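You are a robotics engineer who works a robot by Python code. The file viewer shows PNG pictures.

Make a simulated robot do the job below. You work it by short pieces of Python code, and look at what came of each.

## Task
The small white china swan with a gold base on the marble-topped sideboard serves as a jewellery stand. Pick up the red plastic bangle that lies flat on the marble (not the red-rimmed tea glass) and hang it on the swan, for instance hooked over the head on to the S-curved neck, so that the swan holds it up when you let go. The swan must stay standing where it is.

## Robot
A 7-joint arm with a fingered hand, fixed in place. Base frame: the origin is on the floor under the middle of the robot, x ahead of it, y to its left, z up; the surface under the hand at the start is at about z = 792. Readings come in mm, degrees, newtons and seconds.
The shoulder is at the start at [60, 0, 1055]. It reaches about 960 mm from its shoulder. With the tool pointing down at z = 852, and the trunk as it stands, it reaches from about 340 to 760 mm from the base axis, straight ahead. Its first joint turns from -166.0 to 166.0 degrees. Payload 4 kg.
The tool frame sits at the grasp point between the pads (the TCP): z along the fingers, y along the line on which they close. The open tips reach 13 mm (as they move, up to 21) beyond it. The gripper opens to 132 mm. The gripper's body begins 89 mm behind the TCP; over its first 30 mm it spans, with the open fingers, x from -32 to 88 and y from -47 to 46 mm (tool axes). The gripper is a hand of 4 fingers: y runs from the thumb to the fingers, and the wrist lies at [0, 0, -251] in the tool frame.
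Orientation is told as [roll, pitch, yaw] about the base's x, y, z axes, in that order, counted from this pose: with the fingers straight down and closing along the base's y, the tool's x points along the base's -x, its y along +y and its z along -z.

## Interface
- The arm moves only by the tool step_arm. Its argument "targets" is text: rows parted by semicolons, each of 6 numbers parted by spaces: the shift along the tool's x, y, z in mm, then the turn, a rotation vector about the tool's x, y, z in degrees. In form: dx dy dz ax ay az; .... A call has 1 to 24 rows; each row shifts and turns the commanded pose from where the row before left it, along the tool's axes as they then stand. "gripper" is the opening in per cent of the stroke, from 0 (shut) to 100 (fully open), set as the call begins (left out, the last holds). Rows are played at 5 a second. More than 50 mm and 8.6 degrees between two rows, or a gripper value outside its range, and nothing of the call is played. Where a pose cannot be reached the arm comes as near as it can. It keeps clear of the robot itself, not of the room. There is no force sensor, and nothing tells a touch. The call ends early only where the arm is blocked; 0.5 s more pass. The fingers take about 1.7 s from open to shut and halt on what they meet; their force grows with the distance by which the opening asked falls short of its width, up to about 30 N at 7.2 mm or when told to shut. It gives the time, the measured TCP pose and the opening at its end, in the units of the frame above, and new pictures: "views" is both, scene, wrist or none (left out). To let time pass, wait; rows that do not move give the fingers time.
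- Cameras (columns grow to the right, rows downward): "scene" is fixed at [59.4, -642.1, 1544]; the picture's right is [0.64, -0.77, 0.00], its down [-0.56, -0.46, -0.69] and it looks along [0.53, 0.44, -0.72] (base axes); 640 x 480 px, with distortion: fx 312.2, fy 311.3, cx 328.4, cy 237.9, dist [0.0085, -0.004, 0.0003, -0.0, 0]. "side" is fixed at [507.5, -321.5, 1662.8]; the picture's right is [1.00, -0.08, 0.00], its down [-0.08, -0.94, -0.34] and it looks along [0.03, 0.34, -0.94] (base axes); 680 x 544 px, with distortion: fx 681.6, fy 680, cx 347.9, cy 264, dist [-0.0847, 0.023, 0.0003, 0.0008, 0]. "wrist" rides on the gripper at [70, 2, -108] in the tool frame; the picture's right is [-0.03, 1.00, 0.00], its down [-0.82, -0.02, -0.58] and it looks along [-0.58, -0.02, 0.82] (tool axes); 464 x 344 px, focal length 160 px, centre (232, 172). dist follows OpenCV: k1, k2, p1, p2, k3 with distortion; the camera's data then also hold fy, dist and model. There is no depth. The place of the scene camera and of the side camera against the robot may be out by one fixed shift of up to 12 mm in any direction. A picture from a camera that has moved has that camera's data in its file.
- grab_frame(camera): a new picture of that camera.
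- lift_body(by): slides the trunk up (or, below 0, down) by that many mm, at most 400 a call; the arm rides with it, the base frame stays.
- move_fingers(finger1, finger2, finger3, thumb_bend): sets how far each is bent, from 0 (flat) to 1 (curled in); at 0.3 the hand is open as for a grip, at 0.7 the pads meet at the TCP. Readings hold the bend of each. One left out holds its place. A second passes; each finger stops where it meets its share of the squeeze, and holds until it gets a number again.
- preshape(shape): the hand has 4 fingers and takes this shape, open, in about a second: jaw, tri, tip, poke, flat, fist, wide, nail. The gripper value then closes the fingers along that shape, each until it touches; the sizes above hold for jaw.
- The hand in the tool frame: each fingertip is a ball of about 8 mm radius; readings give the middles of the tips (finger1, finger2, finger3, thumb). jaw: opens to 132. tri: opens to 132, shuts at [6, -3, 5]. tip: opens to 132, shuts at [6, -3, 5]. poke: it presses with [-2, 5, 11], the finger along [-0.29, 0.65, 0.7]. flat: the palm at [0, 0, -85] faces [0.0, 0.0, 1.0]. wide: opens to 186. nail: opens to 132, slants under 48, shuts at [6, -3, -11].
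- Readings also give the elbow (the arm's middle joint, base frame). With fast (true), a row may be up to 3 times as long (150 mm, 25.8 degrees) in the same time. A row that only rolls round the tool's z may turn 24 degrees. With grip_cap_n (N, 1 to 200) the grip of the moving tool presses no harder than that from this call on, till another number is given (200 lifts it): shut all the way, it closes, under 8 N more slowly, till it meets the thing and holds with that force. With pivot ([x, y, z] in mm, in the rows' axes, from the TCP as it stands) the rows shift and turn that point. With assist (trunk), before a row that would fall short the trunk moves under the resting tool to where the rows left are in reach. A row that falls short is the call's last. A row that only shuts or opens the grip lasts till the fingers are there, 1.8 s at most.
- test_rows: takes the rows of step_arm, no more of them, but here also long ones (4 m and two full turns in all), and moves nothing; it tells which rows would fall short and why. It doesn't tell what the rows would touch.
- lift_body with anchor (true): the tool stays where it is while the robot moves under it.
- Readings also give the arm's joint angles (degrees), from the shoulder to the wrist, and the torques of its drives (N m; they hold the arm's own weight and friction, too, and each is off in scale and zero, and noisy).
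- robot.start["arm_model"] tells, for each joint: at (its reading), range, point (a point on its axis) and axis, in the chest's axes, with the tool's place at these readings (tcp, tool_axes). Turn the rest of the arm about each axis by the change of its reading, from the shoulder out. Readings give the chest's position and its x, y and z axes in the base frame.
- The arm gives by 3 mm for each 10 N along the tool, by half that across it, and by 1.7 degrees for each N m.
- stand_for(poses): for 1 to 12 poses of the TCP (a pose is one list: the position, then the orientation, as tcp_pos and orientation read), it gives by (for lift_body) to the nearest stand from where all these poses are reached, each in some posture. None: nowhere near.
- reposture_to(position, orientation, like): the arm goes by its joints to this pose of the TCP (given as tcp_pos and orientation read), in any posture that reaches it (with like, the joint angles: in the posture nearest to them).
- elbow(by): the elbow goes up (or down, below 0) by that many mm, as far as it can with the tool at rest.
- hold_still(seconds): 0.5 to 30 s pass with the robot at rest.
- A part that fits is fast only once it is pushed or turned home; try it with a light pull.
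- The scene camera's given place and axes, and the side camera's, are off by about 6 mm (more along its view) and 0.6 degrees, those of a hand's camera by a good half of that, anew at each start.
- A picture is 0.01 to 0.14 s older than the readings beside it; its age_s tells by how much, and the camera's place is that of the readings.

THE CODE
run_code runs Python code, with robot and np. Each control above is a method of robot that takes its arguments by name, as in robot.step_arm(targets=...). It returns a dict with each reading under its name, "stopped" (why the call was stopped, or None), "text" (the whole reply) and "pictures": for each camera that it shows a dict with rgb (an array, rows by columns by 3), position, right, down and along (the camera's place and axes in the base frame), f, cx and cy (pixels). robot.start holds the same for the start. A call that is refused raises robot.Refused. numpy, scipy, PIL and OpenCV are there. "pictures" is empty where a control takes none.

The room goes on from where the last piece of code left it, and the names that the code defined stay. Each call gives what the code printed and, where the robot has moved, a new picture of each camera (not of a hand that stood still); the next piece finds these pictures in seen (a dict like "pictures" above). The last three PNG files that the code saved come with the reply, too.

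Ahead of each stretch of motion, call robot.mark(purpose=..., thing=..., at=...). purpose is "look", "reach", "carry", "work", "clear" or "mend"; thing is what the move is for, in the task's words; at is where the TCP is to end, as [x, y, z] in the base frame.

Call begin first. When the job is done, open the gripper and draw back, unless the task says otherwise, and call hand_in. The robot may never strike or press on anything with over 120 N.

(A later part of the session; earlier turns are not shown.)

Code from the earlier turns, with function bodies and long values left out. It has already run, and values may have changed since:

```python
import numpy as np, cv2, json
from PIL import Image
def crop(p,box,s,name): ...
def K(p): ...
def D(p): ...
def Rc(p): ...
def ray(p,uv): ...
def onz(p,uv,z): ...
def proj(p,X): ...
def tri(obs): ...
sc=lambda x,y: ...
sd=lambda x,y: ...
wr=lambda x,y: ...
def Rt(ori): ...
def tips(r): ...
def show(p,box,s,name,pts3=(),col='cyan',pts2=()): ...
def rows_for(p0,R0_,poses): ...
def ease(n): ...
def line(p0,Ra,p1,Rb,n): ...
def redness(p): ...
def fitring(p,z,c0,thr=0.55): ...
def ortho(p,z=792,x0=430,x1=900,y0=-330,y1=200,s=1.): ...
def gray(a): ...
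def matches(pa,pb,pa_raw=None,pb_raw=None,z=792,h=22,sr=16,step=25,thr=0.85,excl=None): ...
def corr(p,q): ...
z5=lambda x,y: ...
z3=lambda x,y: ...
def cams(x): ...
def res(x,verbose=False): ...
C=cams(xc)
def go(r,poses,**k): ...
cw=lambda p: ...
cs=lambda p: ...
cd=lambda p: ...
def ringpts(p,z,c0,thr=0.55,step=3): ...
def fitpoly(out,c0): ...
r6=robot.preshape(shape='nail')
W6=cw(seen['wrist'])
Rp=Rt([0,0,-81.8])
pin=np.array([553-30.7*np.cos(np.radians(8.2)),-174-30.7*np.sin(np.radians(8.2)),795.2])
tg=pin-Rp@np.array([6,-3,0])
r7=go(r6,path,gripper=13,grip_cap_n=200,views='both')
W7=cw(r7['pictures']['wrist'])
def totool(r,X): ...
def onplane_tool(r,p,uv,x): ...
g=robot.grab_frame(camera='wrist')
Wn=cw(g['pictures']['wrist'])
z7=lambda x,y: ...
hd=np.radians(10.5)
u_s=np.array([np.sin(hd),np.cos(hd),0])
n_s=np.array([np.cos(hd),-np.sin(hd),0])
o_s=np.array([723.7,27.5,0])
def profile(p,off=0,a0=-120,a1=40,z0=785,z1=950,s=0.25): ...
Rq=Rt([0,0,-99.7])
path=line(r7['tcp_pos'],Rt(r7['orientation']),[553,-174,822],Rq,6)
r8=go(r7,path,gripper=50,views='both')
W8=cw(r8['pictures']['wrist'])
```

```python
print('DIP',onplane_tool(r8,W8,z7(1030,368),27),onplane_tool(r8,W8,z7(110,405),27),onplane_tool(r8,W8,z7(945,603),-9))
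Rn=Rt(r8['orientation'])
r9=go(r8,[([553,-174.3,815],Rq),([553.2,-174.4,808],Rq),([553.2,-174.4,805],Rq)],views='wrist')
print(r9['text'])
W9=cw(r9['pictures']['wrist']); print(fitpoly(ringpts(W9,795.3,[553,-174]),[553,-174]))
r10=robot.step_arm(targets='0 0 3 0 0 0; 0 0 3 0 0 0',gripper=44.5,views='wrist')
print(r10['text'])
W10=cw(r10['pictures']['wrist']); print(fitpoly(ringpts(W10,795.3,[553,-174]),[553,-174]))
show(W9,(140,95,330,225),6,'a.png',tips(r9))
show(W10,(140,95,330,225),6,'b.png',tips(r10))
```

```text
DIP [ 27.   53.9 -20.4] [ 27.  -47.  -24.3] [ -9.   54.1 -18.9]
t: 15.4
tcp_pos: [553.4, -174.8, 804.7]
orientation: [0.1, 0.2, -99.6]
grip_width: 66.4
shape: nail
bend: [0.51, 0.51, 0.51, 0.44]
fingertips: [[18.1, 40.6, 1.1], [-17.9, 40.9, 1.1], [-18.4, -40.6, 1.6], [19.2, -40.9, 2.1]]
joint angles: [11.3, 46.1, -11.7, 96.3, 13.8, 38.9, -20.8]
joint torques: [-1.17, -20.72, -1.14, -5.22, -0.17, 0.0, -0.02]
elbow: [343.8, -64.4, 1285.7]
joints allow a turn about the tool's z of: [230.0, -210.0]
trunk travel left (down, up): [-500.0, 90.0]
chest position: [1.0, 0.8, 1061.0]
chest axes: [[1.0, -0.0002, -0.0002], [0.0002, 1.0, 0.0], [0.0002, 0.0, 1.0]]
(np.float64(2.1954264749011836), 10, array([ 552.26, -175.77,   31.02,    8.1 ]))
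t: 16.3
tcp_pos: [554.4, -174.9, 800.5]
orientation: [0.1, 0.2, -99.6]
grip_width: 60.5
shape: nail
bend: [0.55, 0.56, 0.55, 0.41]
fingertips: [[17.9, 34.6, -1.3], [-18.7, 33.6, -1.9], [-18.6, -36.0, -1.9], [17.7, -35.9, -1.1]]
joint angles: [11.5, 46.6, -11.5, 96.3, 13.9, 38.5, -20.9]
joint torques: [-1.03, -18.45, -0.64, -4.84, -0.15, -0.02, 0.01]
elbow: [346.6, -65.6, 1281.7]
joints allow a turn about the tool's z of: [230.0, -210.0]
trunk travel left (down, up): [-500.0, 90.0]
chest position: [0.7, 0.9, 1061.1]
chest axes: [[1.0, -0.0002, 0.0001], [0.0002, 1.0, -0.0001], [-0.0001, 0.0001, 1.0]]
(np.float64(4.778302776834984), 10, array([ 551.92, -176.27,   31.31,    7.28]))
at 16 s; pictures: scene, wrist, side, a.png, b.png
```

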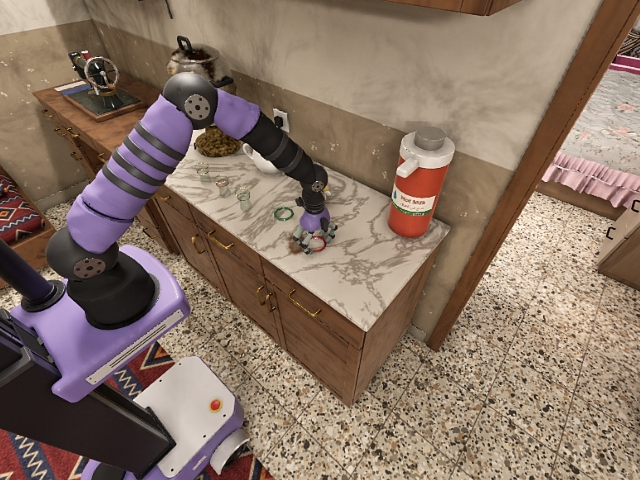

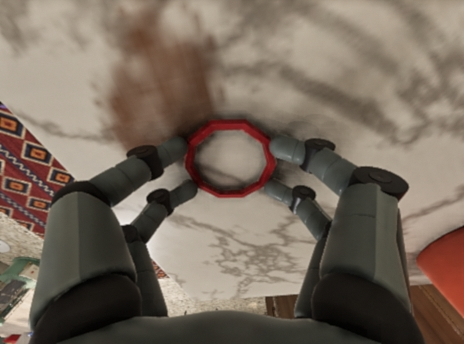

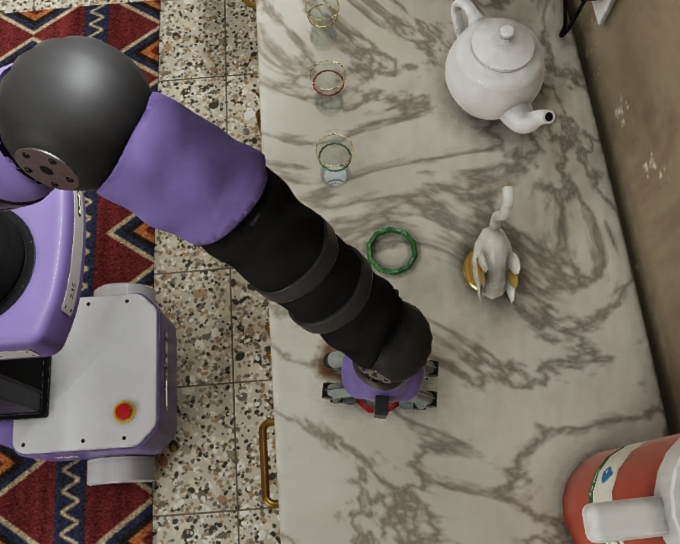

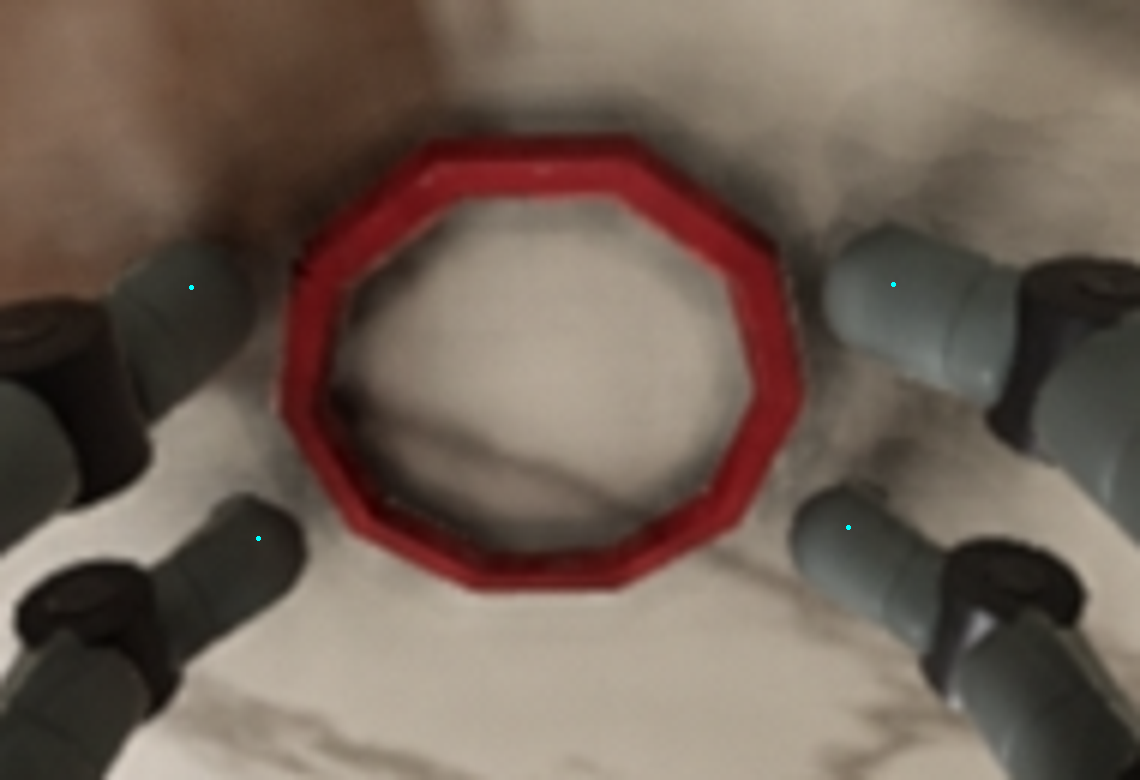

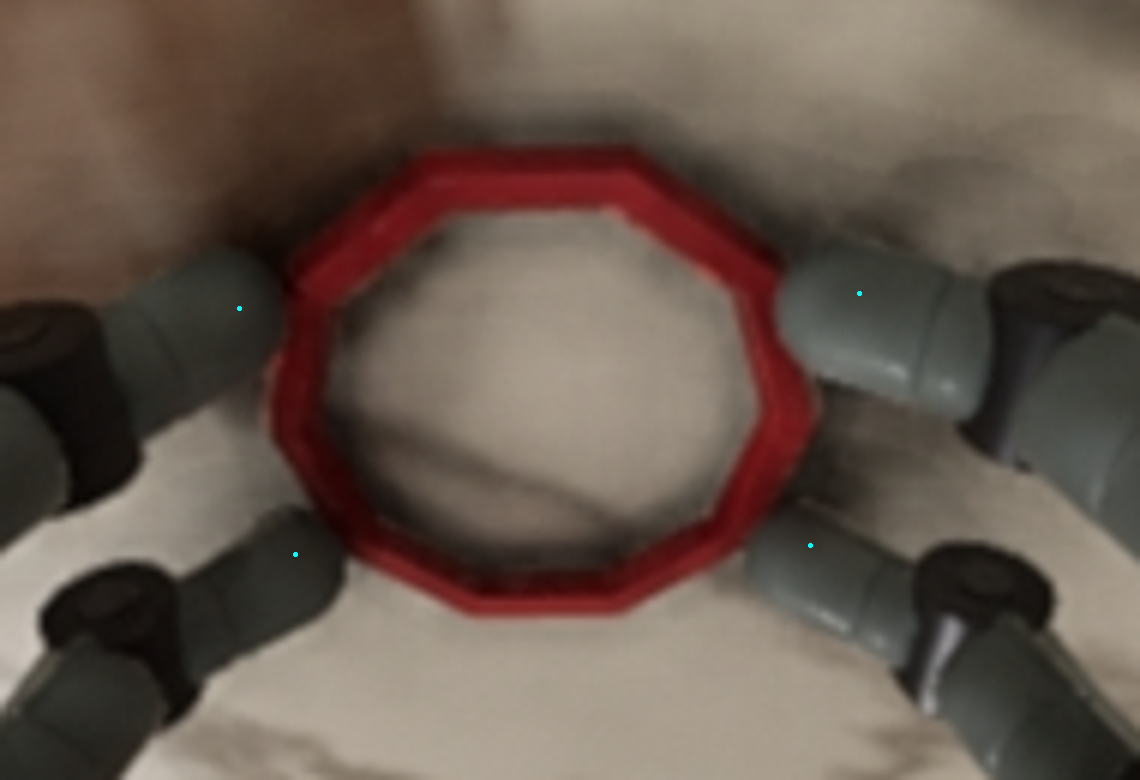

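```python
r11=robot.step_arm(targets='0 0 3 0 0 0; 0 0 0 0 0 0; 0 0 0 0 0 0; 0 0 0 0 0 0',gripper=0,grip_cap_n=7.5,views='wrist')
print(r11['text'])
W11=cw(r11['pictures']['wrist']); print(fitpoly(ringpts(W11,795.3,[553,-174]),[553,-174]))
show(W11,(140,95,330,225),6,'a.png',tips(r11))
z6=lambda x,y:(140+x/6-.5,95+y/6-.5)
print(onplane_tool(r10,W10,z6(1085,288),27),onplane_tool(r10,W10,z6(30,328),27),onplane_tool(r10,W10,z6(983,572),-9))
```

```text
t: 17.2
tcp_pos: [553.0, -176.7, 798.4]
orientation: [-0.3, 0.5, -99.5]
grip_width: 59.4
shape: nail
bend: [0.56, 0.56, 0.55, 0.4]
fingertips: [[17.8, 33.9, -2.4], [-18.6, 33.9, -3.1], [-18.2, -34.9, -2.6], [18.4, -37.1, 0.0]]
joint angles: [11.6, 47.0, -11.5, 95.7, 13.9, 39.0, -20.9]
joint torques: [-0.66, -15.71, -1.04, -4.78, -0.13, -1.0, -0.05]
elbow: [347.2, -65.3, 1282.9]
joints allow a turn about the tool's z of: [230.0, -210.0]
trunk travel left (down, up): [-500.0, 90.0]
chest position: [-1.1, 0.1, 1061.2]
chest axes: [[1.0, -0.0002, 0.0005], [0.0002, 1.0, -0.0003], [-0.0005, 0.0003, 1.0]]
(np.float64(5.057019758882425), 10, array([ 552.48, -174.46,   30.81,    8.36]))
[ 27.   48.7 -20.3] [ 27.  -46.7 -23.6] [ -9.   48.5 -18.5]
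at 17 s; pictures: scene, wrist, side, a.png
```

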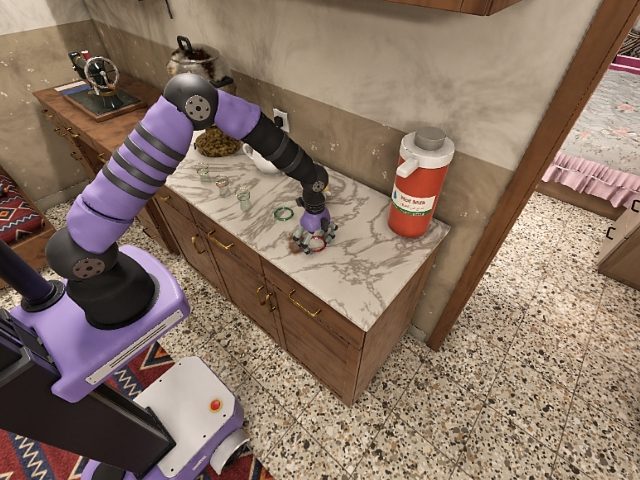

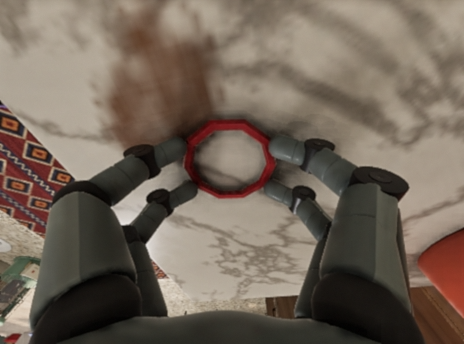

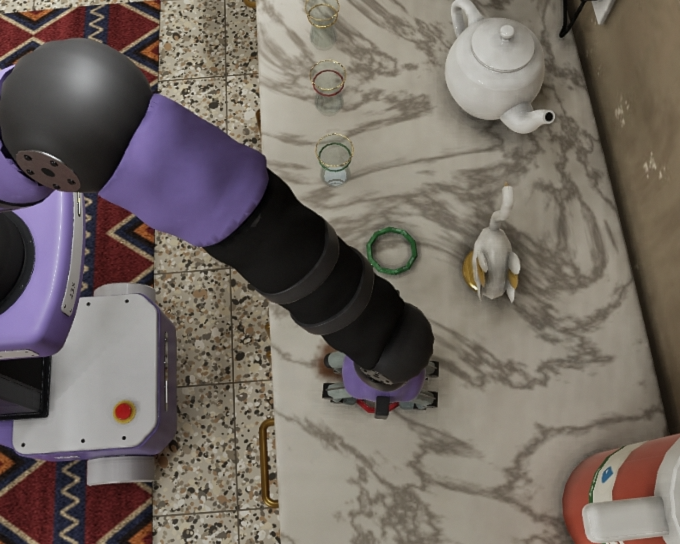

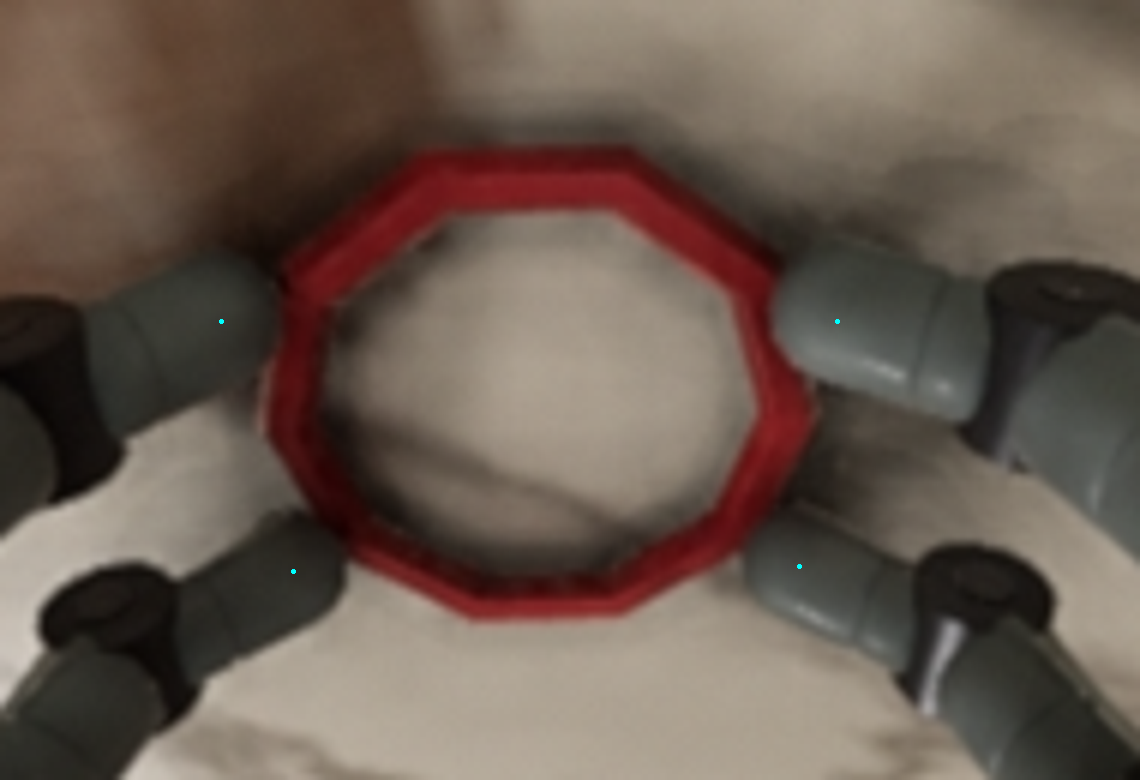

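```python
robot.mark(purpose='carry',thing='red plastic bangle',at=[723,18,965])
r12=robot.step_arm(targets='0 0 -4 0 0 0; 0 0 -4 0 0 0; 0 0 -6 0 0 0; 0 0 -8 0 0 0',views='both')
print(r12['text'])
W12=cw(r12['pictures']['wrist'])
show(W12,(140,75,330,225),6,'a.png',tips(r12))
```

```text
t: 18.5
tcp_pos: [555.1, -175.6, 819.0]
orientation: [0.1, 0.2, -99.5]
grip_width: 46.0
shape: nail
bend: [0.61, 0.61, 0.61, 0.42]
fingertips: [[17.6, 30.2, -10.1], [-18.3, 29.3, -10.5], [-17.9, -29.5, -10.0], [18.0, -32.2, -8.8]]
joint angles: [11.2, 44.6, -12.0, 96.2, 13.3, 40.5, -20.4]
joint torques: [-1.35, -19.8, -1.36, -5.89, -0.09, 0.1, -0.03]
elbow: [338.4, -64.5, 1293.3]
joints allow a turn about the tool's z of: [230.0, -210.0]
trunk travel left (down, up): [-500.0, 90.0]
chest position: [0.3, -0.2, 1060.2]
chest axes: [[1.0, -0.0002, -0.0002], [0.0002, 1.0, 0.0], [0.0002, 0.0, 1.0]]
at 19 s; pictures: scene, wrist, side, a.png
```

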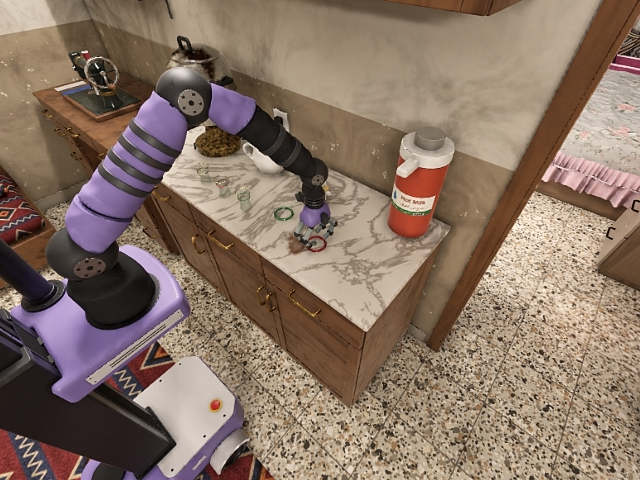

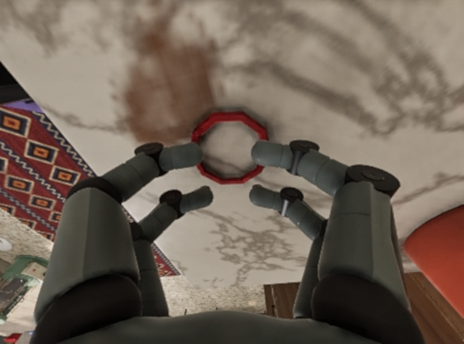

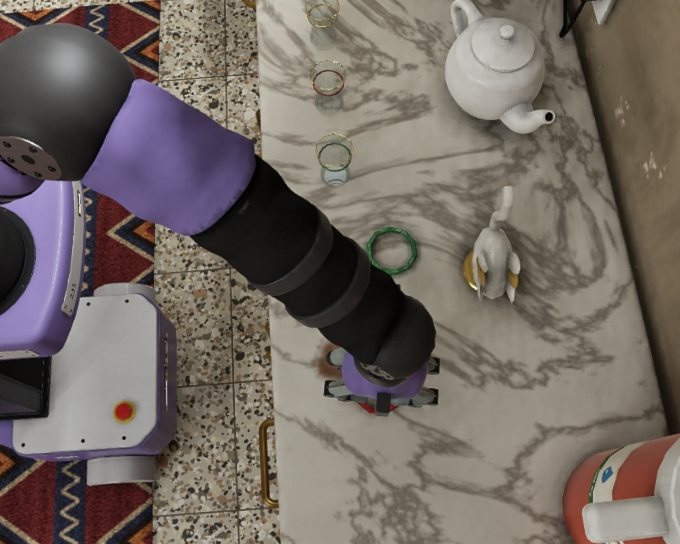

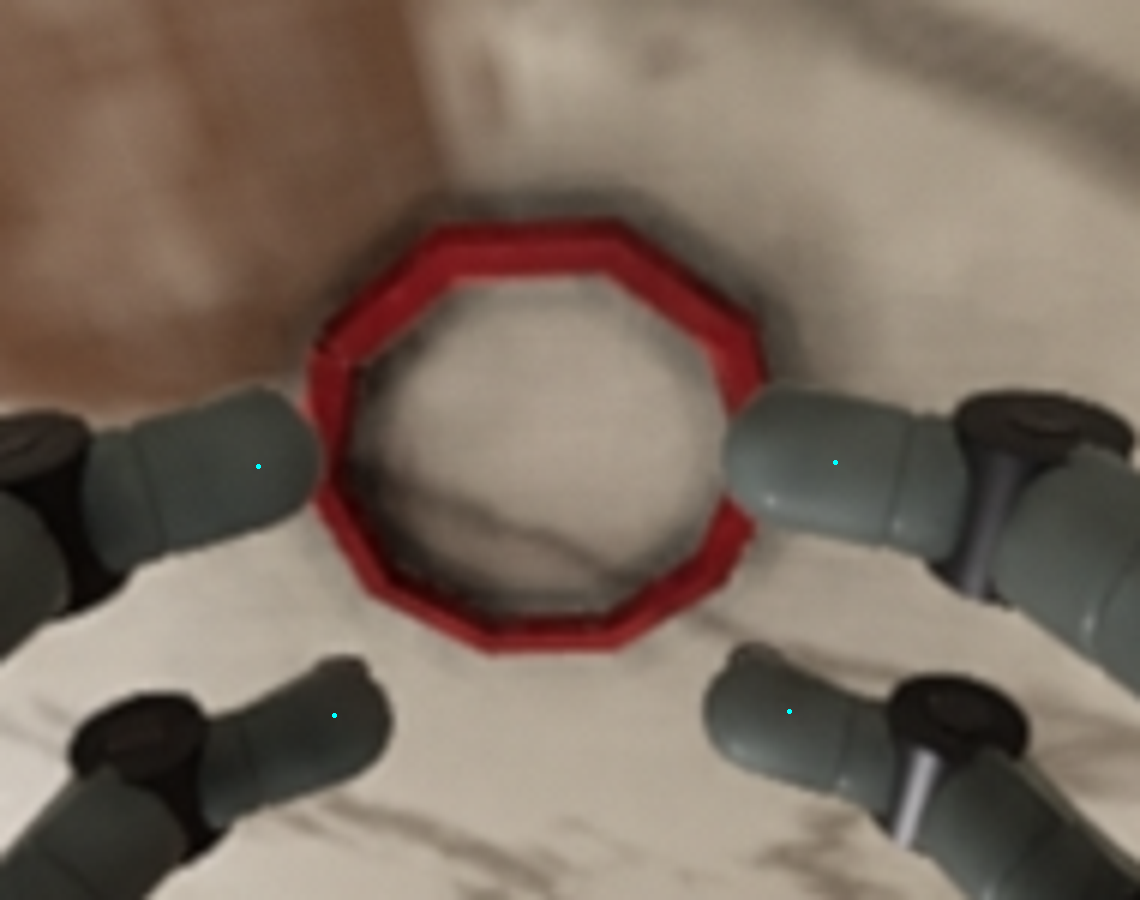

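```python
g=robot.grab_frame(camera='wrist'); print(g.keys())
Wn=cw(g['pictures']['wrist'])
show(Wn,(120,80,350,240),5,'a.png')
g2=robot.hold_still(seconds=0.5); print(g2['text'])
g=robot.grab_frame(camera='wrist'); Wn=cw(g['pictures']['wrist'])
show(Wn,(120,80,350,240),5,'b.png',tips(g2))
print(fitpoly(ringpts(W12,795.3,[553,-174]),[553,-174]))
```

```text
dict_keys(['stopped', 'text', 'taken', 'pictures'])
t: 20.4
tcp_pos: [555.1, -175.5, 818.7]
orientation: [0.1, 0.2, -99.5]
grip_width: 0.2
shape: nail
bend: [0.75, 0.75, 0.75, 0.61]
fingertips: [[18.4, 4.9, -10.3], [-17.6, 7.8, -10.1], [-17.4, -5.4, -8.8], [17.6, -7.8, -10.5]]
joint angles: [11.2, 44.7, -12.0, 96.1, 13.3, 40.5, -20.4]
joint torques: [-1.62, -20.46, -1.29, -5.33, -0.07, 0.03, 0.02]
elbow: [338.4, -64.5, 1293.3]
trunk travel left (down, up): [-500.0, 90.0]
chest position: [0.2, -0.2, 1060.2]
chest axes: [[1.0, -0.0002, -0.0002], [0.0002, 1.0, 0.0], [0.0002, 0.0, 1.0]]
(np.float64(2.6467643268098096), 10, array([ 552.7 , -175.38,   31.25,   45.13]))
at 20 s; pictures: scene, wrist, side, a.png, b.png
```

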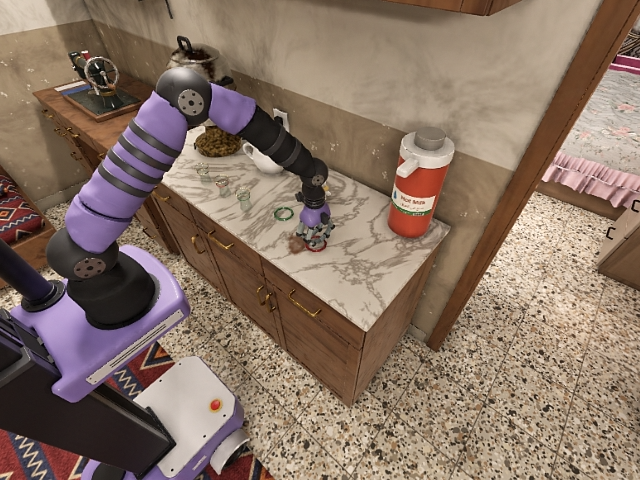

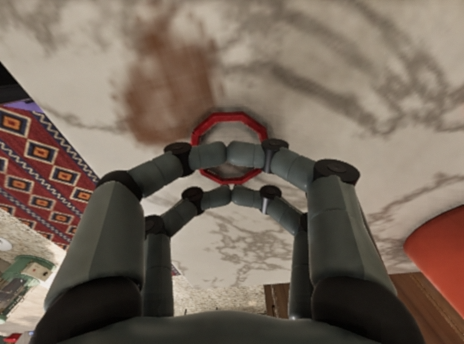

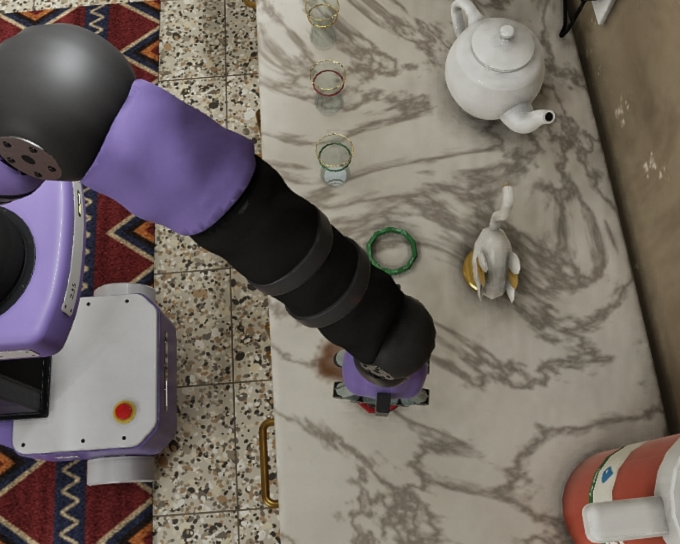

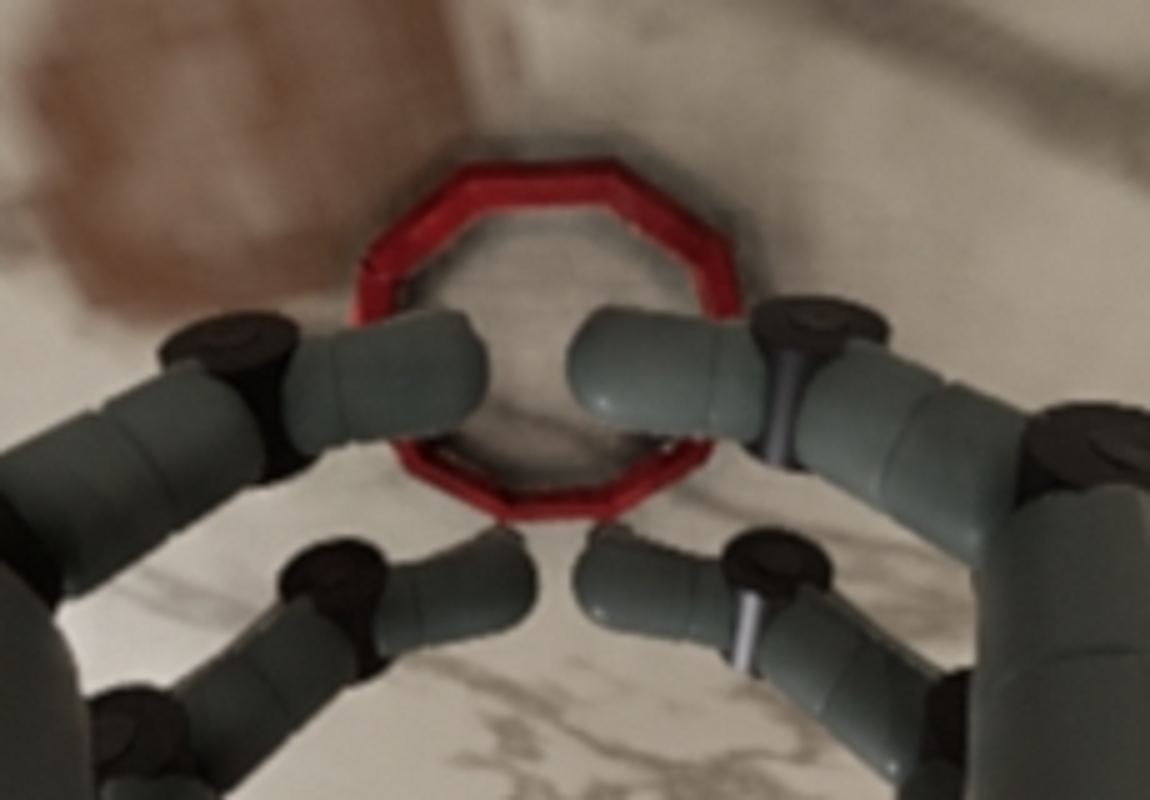

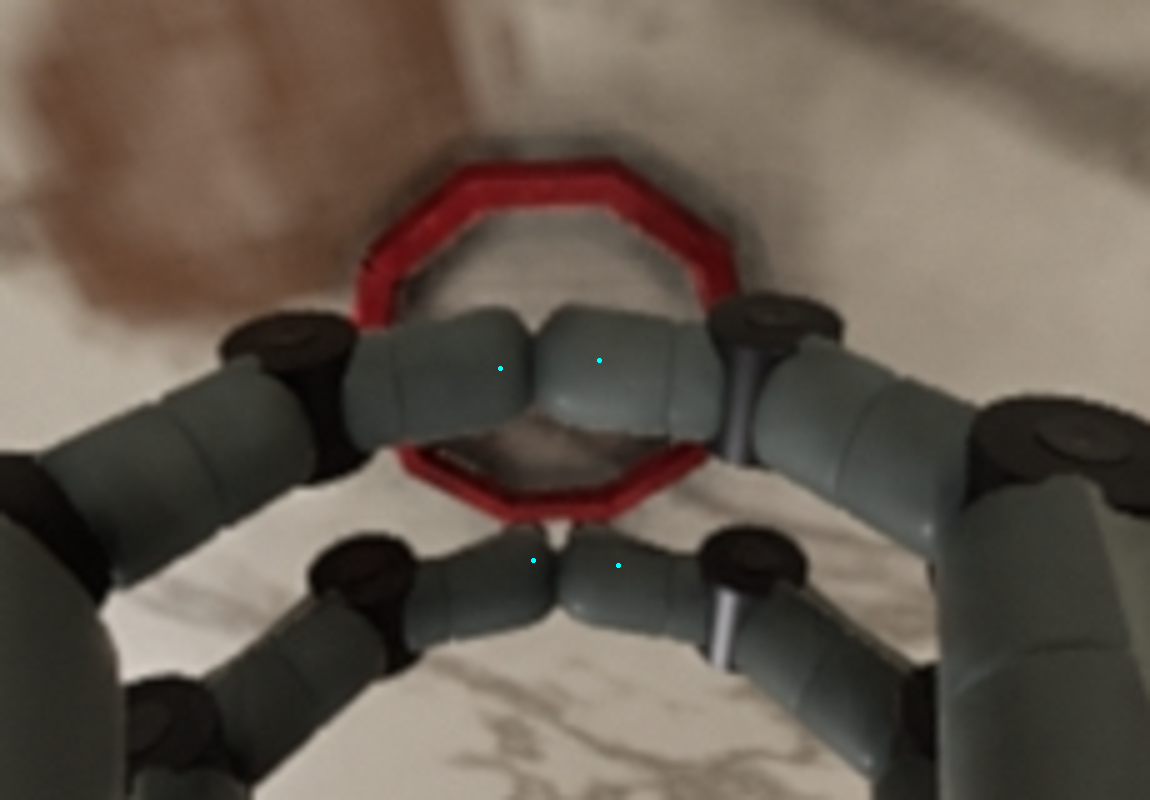

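```python
rc=np.array([552.7,-174.9]); an=np.radians(8.4); Rp=Rt([0,0,-81.6])
tg=np.r_[rc+23*np.array([np.cos(an),np.sin(an)]),802]
robot.mark(purpose='mend',thing='red plastic bangle',at=[float(tg[0]),float(tg[1]),791])
path=line(g2['tcp_pos'],Rt(g2['orientation']),tg,Rp,6)
r13=go(g2,path,gripper=15,grip_cap_n=200,views='both'); print(r13['text'])
W13=cw(r13['pictures']['wrist'])
fp=fitpoly(ringpts(W13,795.3,rc),rc);print(fp, 'ring in tool',totool(r13,[fp[2][0],fp[2][1],795.3]))
show(W13,(120,80,350,240),5,'a.png',tips(r13))
```

```text
t: 22.1
tcp_pos: [575.4, -170.7, 800.3]
orientation: [-0.4, -0.1, -81.6]
grip_width: 18.2
shape: nail
bend: [0.69, 0.69, 0.7, 0.54]
fingertips: [[18.0, 18.6, -10.0], [-17.8, 18.1, -10.6], [-17.6, -16.5, -9.9], [18.2, -17.7, -11.3]]
joint angles: [12.2, 48.5, -8.8, 91.4, 9.7, 41.1, -33.7]
joint torques: [-0.82, -21.91, -1.59, -5.36, -0.16, 0.17, -0.08]
elbow: [353.0, -70.5, 1269.6]
joints allow a turn about the tool's z of: [240.0, -190.0]
trunk travel left (down, up): [-500.0, 90.0]
chest position: [0.2, -0.2, 1060.0]
chest axes: [[1.0, -0.0002, -0.0002], [0.0002, 1.0, 0.0], [0.0002, 0.0, 1.0]]
(np.float64(2.2734803469053833), 10, array([ 553.13, -176.11,   31.18,    8.79])) ring in tool [ -2.08996444 -22.78591608   5.16285552]
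at 22 s; pictures: scene, wrist, side, a.png
```

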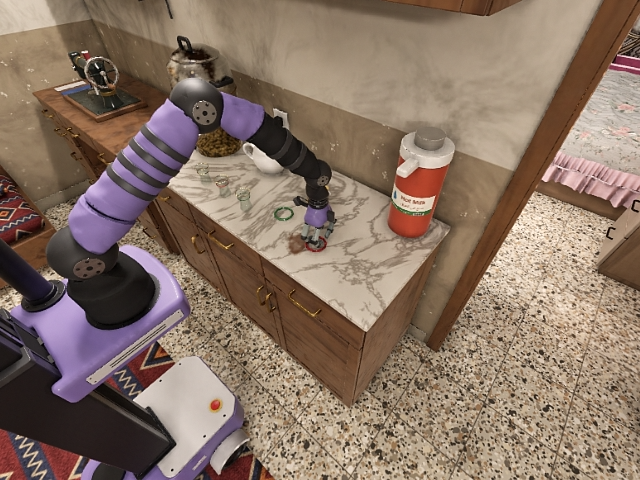

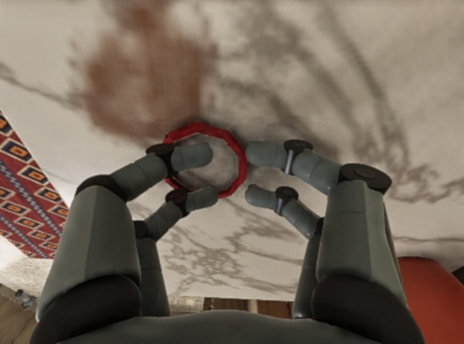

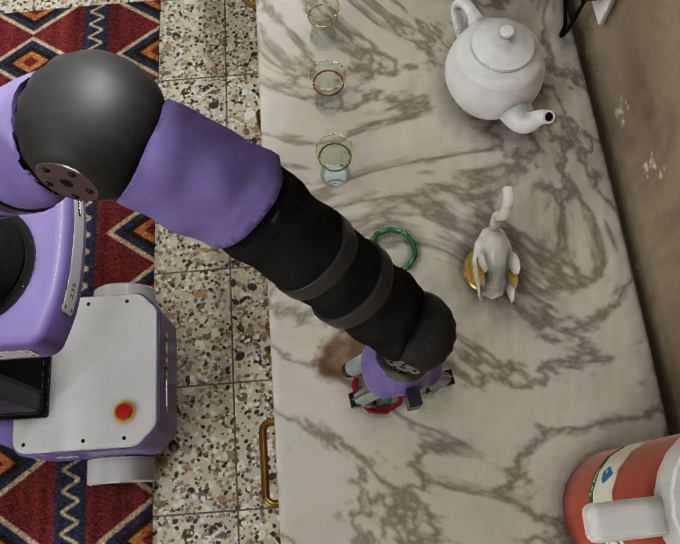

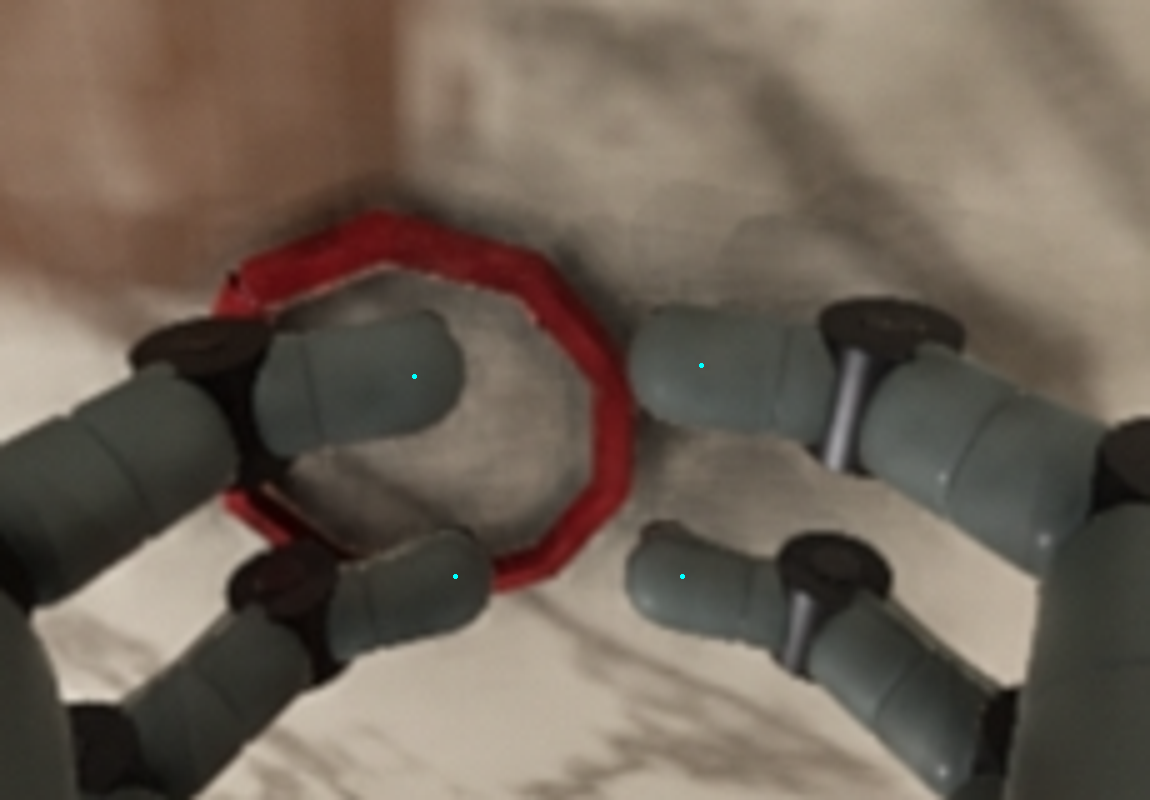

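```python
r14=robot.step_arm(targets='-1.2 -0.3 5 0 0 0; 0 0 3 0 0 0; 0 0 2 0 0 0',views='wrist'); print(r14['text'])
W14=cw(r14['pictures']['wrist'])
fp=fitpoly(ringpts(W14,795.3,rc),rc);print(fp, 'ring in tool',totool(r14,[fp[2][0],fp[2][1],795.3]))
show(W14,(130,100,320,230),6,'a.png',tips(r14))
```

```text
t: 23.0
tcp_pos: [575.2, -171.2, 792.3]
orientation: [-0.4, -0.1, -81.7]
grip_width: 18.2
shape: nail
bend: [0.69, 0.69, 0.7, 0.54]
fingertips: [[18.0, 18.6, -10.0], [-17.8, 18.1, -10.6], [-17.6, -16.5, -9.9], [18.2, -17.7, -11.3]]
joint angles: [12.5, 49.5, -8.6, 91.2, 9.8, 40.2, -33.9]
joint torques: [-1.35, -21.06, -0.61, -5.92, -0.09, 0.04, 0.03]
elbow: [356.5, -72.1, 1267.2]
joints allow a turn about the tool's z of: [240.0, -190.0]
trunk travel left (down, up): [-500.0, 90.0]
chest position: [0.3, -0.2, 1060.0]
chest axes: [[1.0, -0.0002, -0.0003], [0.0002, 1.0, 0.0], [0.0003, 0.0, 1.0]]
(np.float64(2.542437014417509), 10, array([ 552.88, -177.48,   31.83,    8.1 ])) ring in tool [ -2.99742298 -23.01311953  -2.83418156]
at 23 s; pictures: scene, wrist, side, a.png
```

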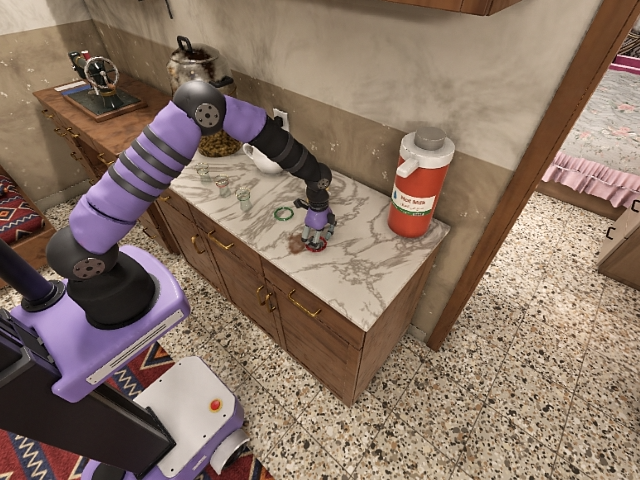

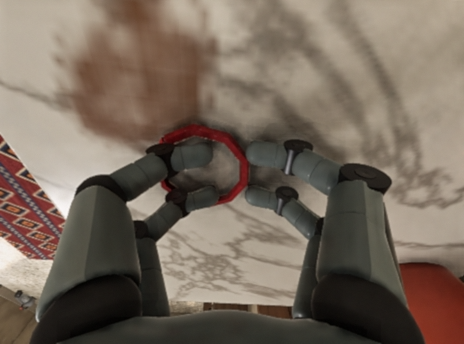

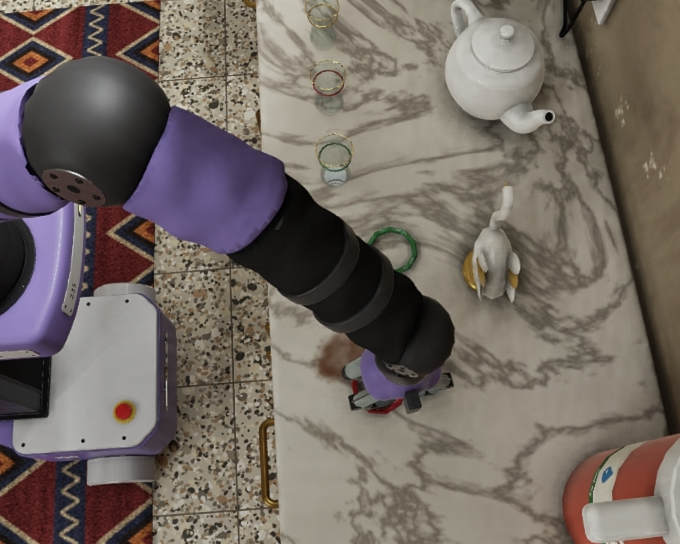

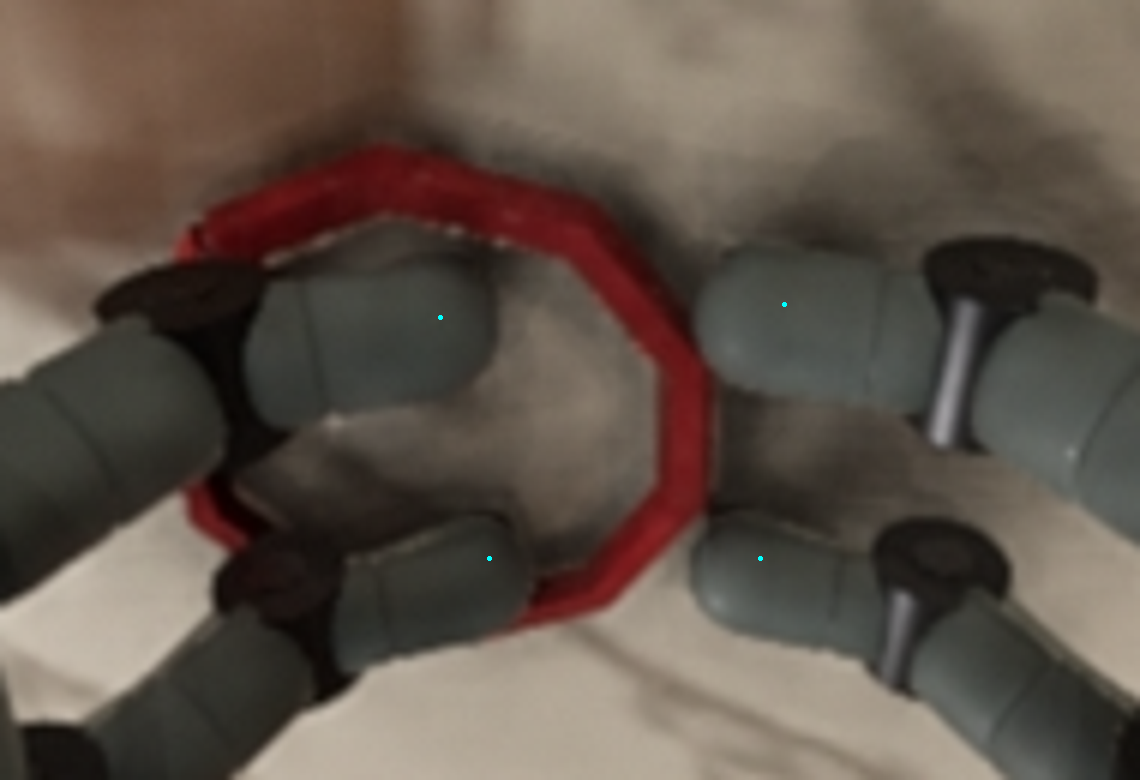

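```python
r15=robot.step_arm(targets='0 0 1.2 0 0 0'+'; 0 0 0 0 0 0'*6,gripper=0,grip_cap_n=5,views='wrist'); print(r15['text'])
W15=cw(r15['pictures']['wrist'])
show(W15,(130,100,320,230),6,'a.png',tips(r15))
```

```text
t: 24.7
tcp_pos: [574.6, -172.6, 790.3]
orientation: [-0.3, -0.1, -81.9]
grip_width: 6.9
shape: nail
bend: [0.7, 0.7, 0.75, 0.61]
fingertips: [[17.4, 17.1, -11.8], [-17.8, 18.1, -10.6], [-18.0, -7.1, -11.0], [17.6, -7.7, -10.7]]
joint angles: [12.5, 49.5, -8.6, 91.5, 9.8, 40.0, -33.9]
joint torques: [-1.5, -19.92, -1.31, -5.21, -0.14, 0.03, 0.06]
elbow: [356.5, -72.1, 1267.2]
joints allow a turn about the tool's z of: [240.0, -190.0]
trunk travel left (down, up): [-500.0, 90.0]
chest position: [0.2, -0.2, 1059.9]
chest axes: [[1.0, -0.0002, -0.0001], [0.0002, 1.0, 0.0], [0.0001, 0.0, 1.0]]
at 25 s; pictures: scene, wrist, side, a.png
```

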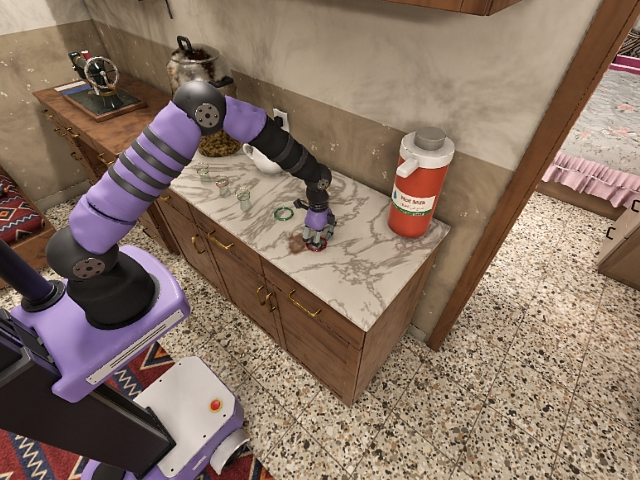

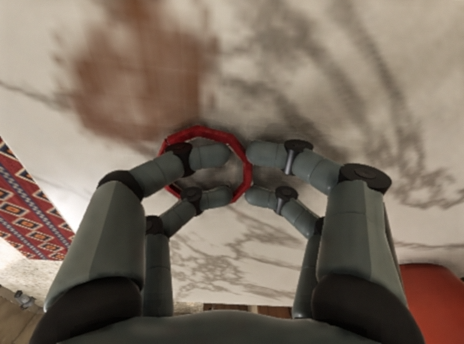

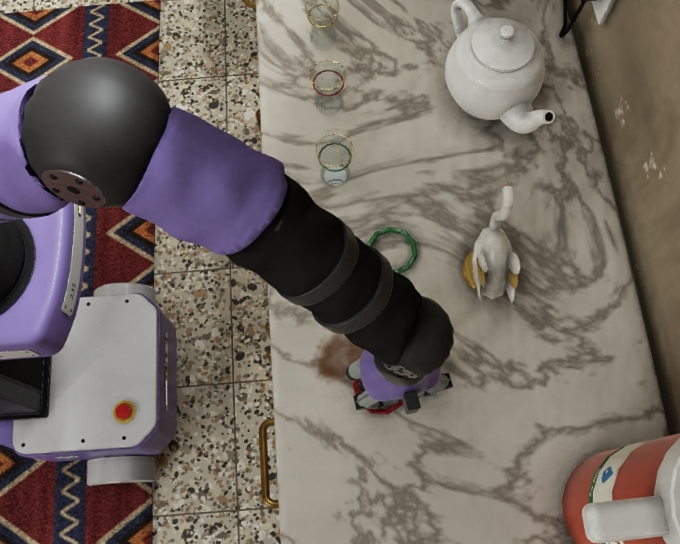

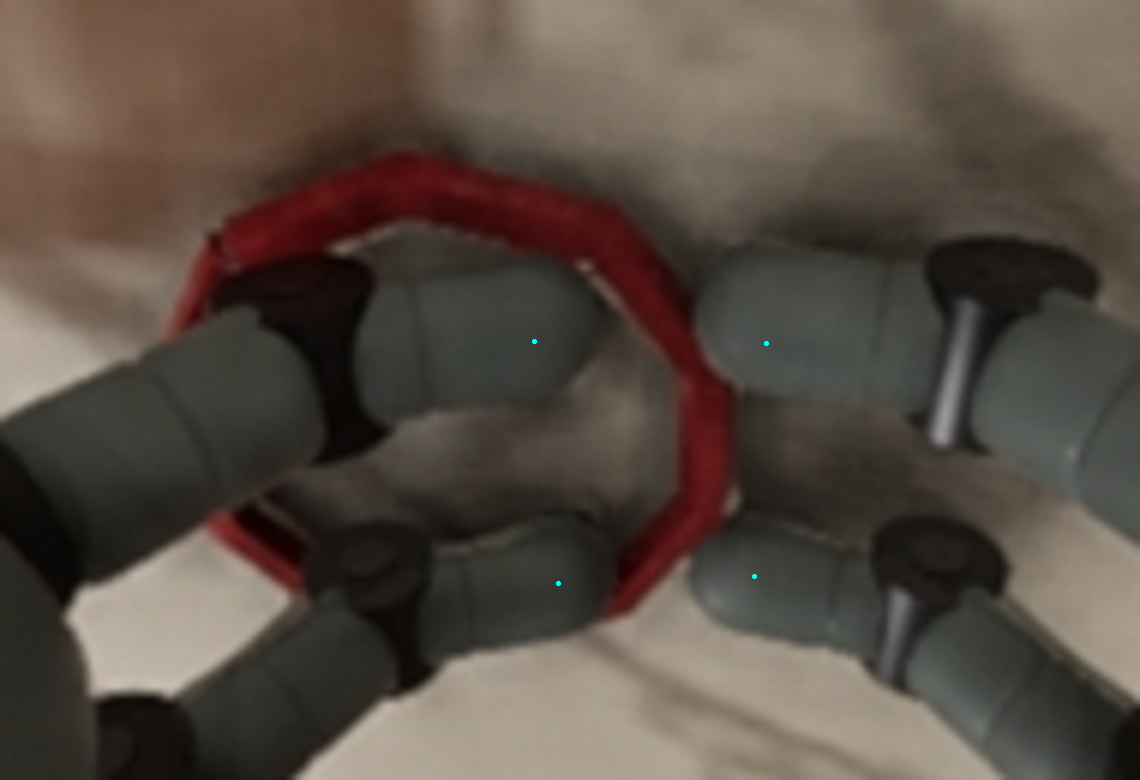

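```python
r16=robot.hold_still(seconds=0.5); print(r16['text'])
W16=cw(robot.grab_frame(camera='wrist')['pictures']['wrist'])
show(W16,(130,100,320,230),6,'a.png',tips(r16))
for z in(795.3,797,799):
    fp=fitpoly(ringpts(W16,z,rc),rc);print(fp, 'ring in tool',totool(r16,[fp[2][0],fp[2][1],z]))
```

```text
t: 25.2
tcp_pos: [574.5, -172.6, 790.3]
orientation: [-0.3, -0.2, -81.9]
grip_width: 6.9
shape: nail
bend: [0.7, 0.7, 0.75, 0.61]
fingertips: [[17.4, 17.1, -11.8], [-17.8, 18.1, -10.6], [-17.5, -6.9, -10.4], [17.6, -7.7, -10.7]]
joint angles: [12.4, 49.6, -8.7, 91.4, 9.8, 40.0, -33.8]
joint torques: [-1.47, -20.44, -0.29, -5.24, -0.07, -0.06, -0.01]
elbow: [358.8, -72.5, 1266.6]
trunk travel left (down, up): [-500.0, 90.0]
chest position: [0.1, -0.2, 1060.0]
chest axes: [[1.0, -0.0002, -0.0001], [0.0002, 1.0, 0.0], [0.0001, 0.0, 1.0]]
(np.float64(2.3501671223701024), 10, array([ 554.6 , -175.8 ,   31.62,   45.45])) ring in tool [ -0.38159223 -20.17825149  -4.89311293]
(np.float64(2.23041728122998), 10, array([ 554.84, -174.48,   31.03,    9.01])) ring in tool [  0.88548084 -19.76358635  -6.59974079]
(np.float64(2.223264623821515), 10, array([ 555.09, -172.98,   30.37,    9.4 ])) ring in tool [  2.32830088 -19.31523323  -8.60716446]
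at 25 s; pictures: scene, wrist, side, a.png
```

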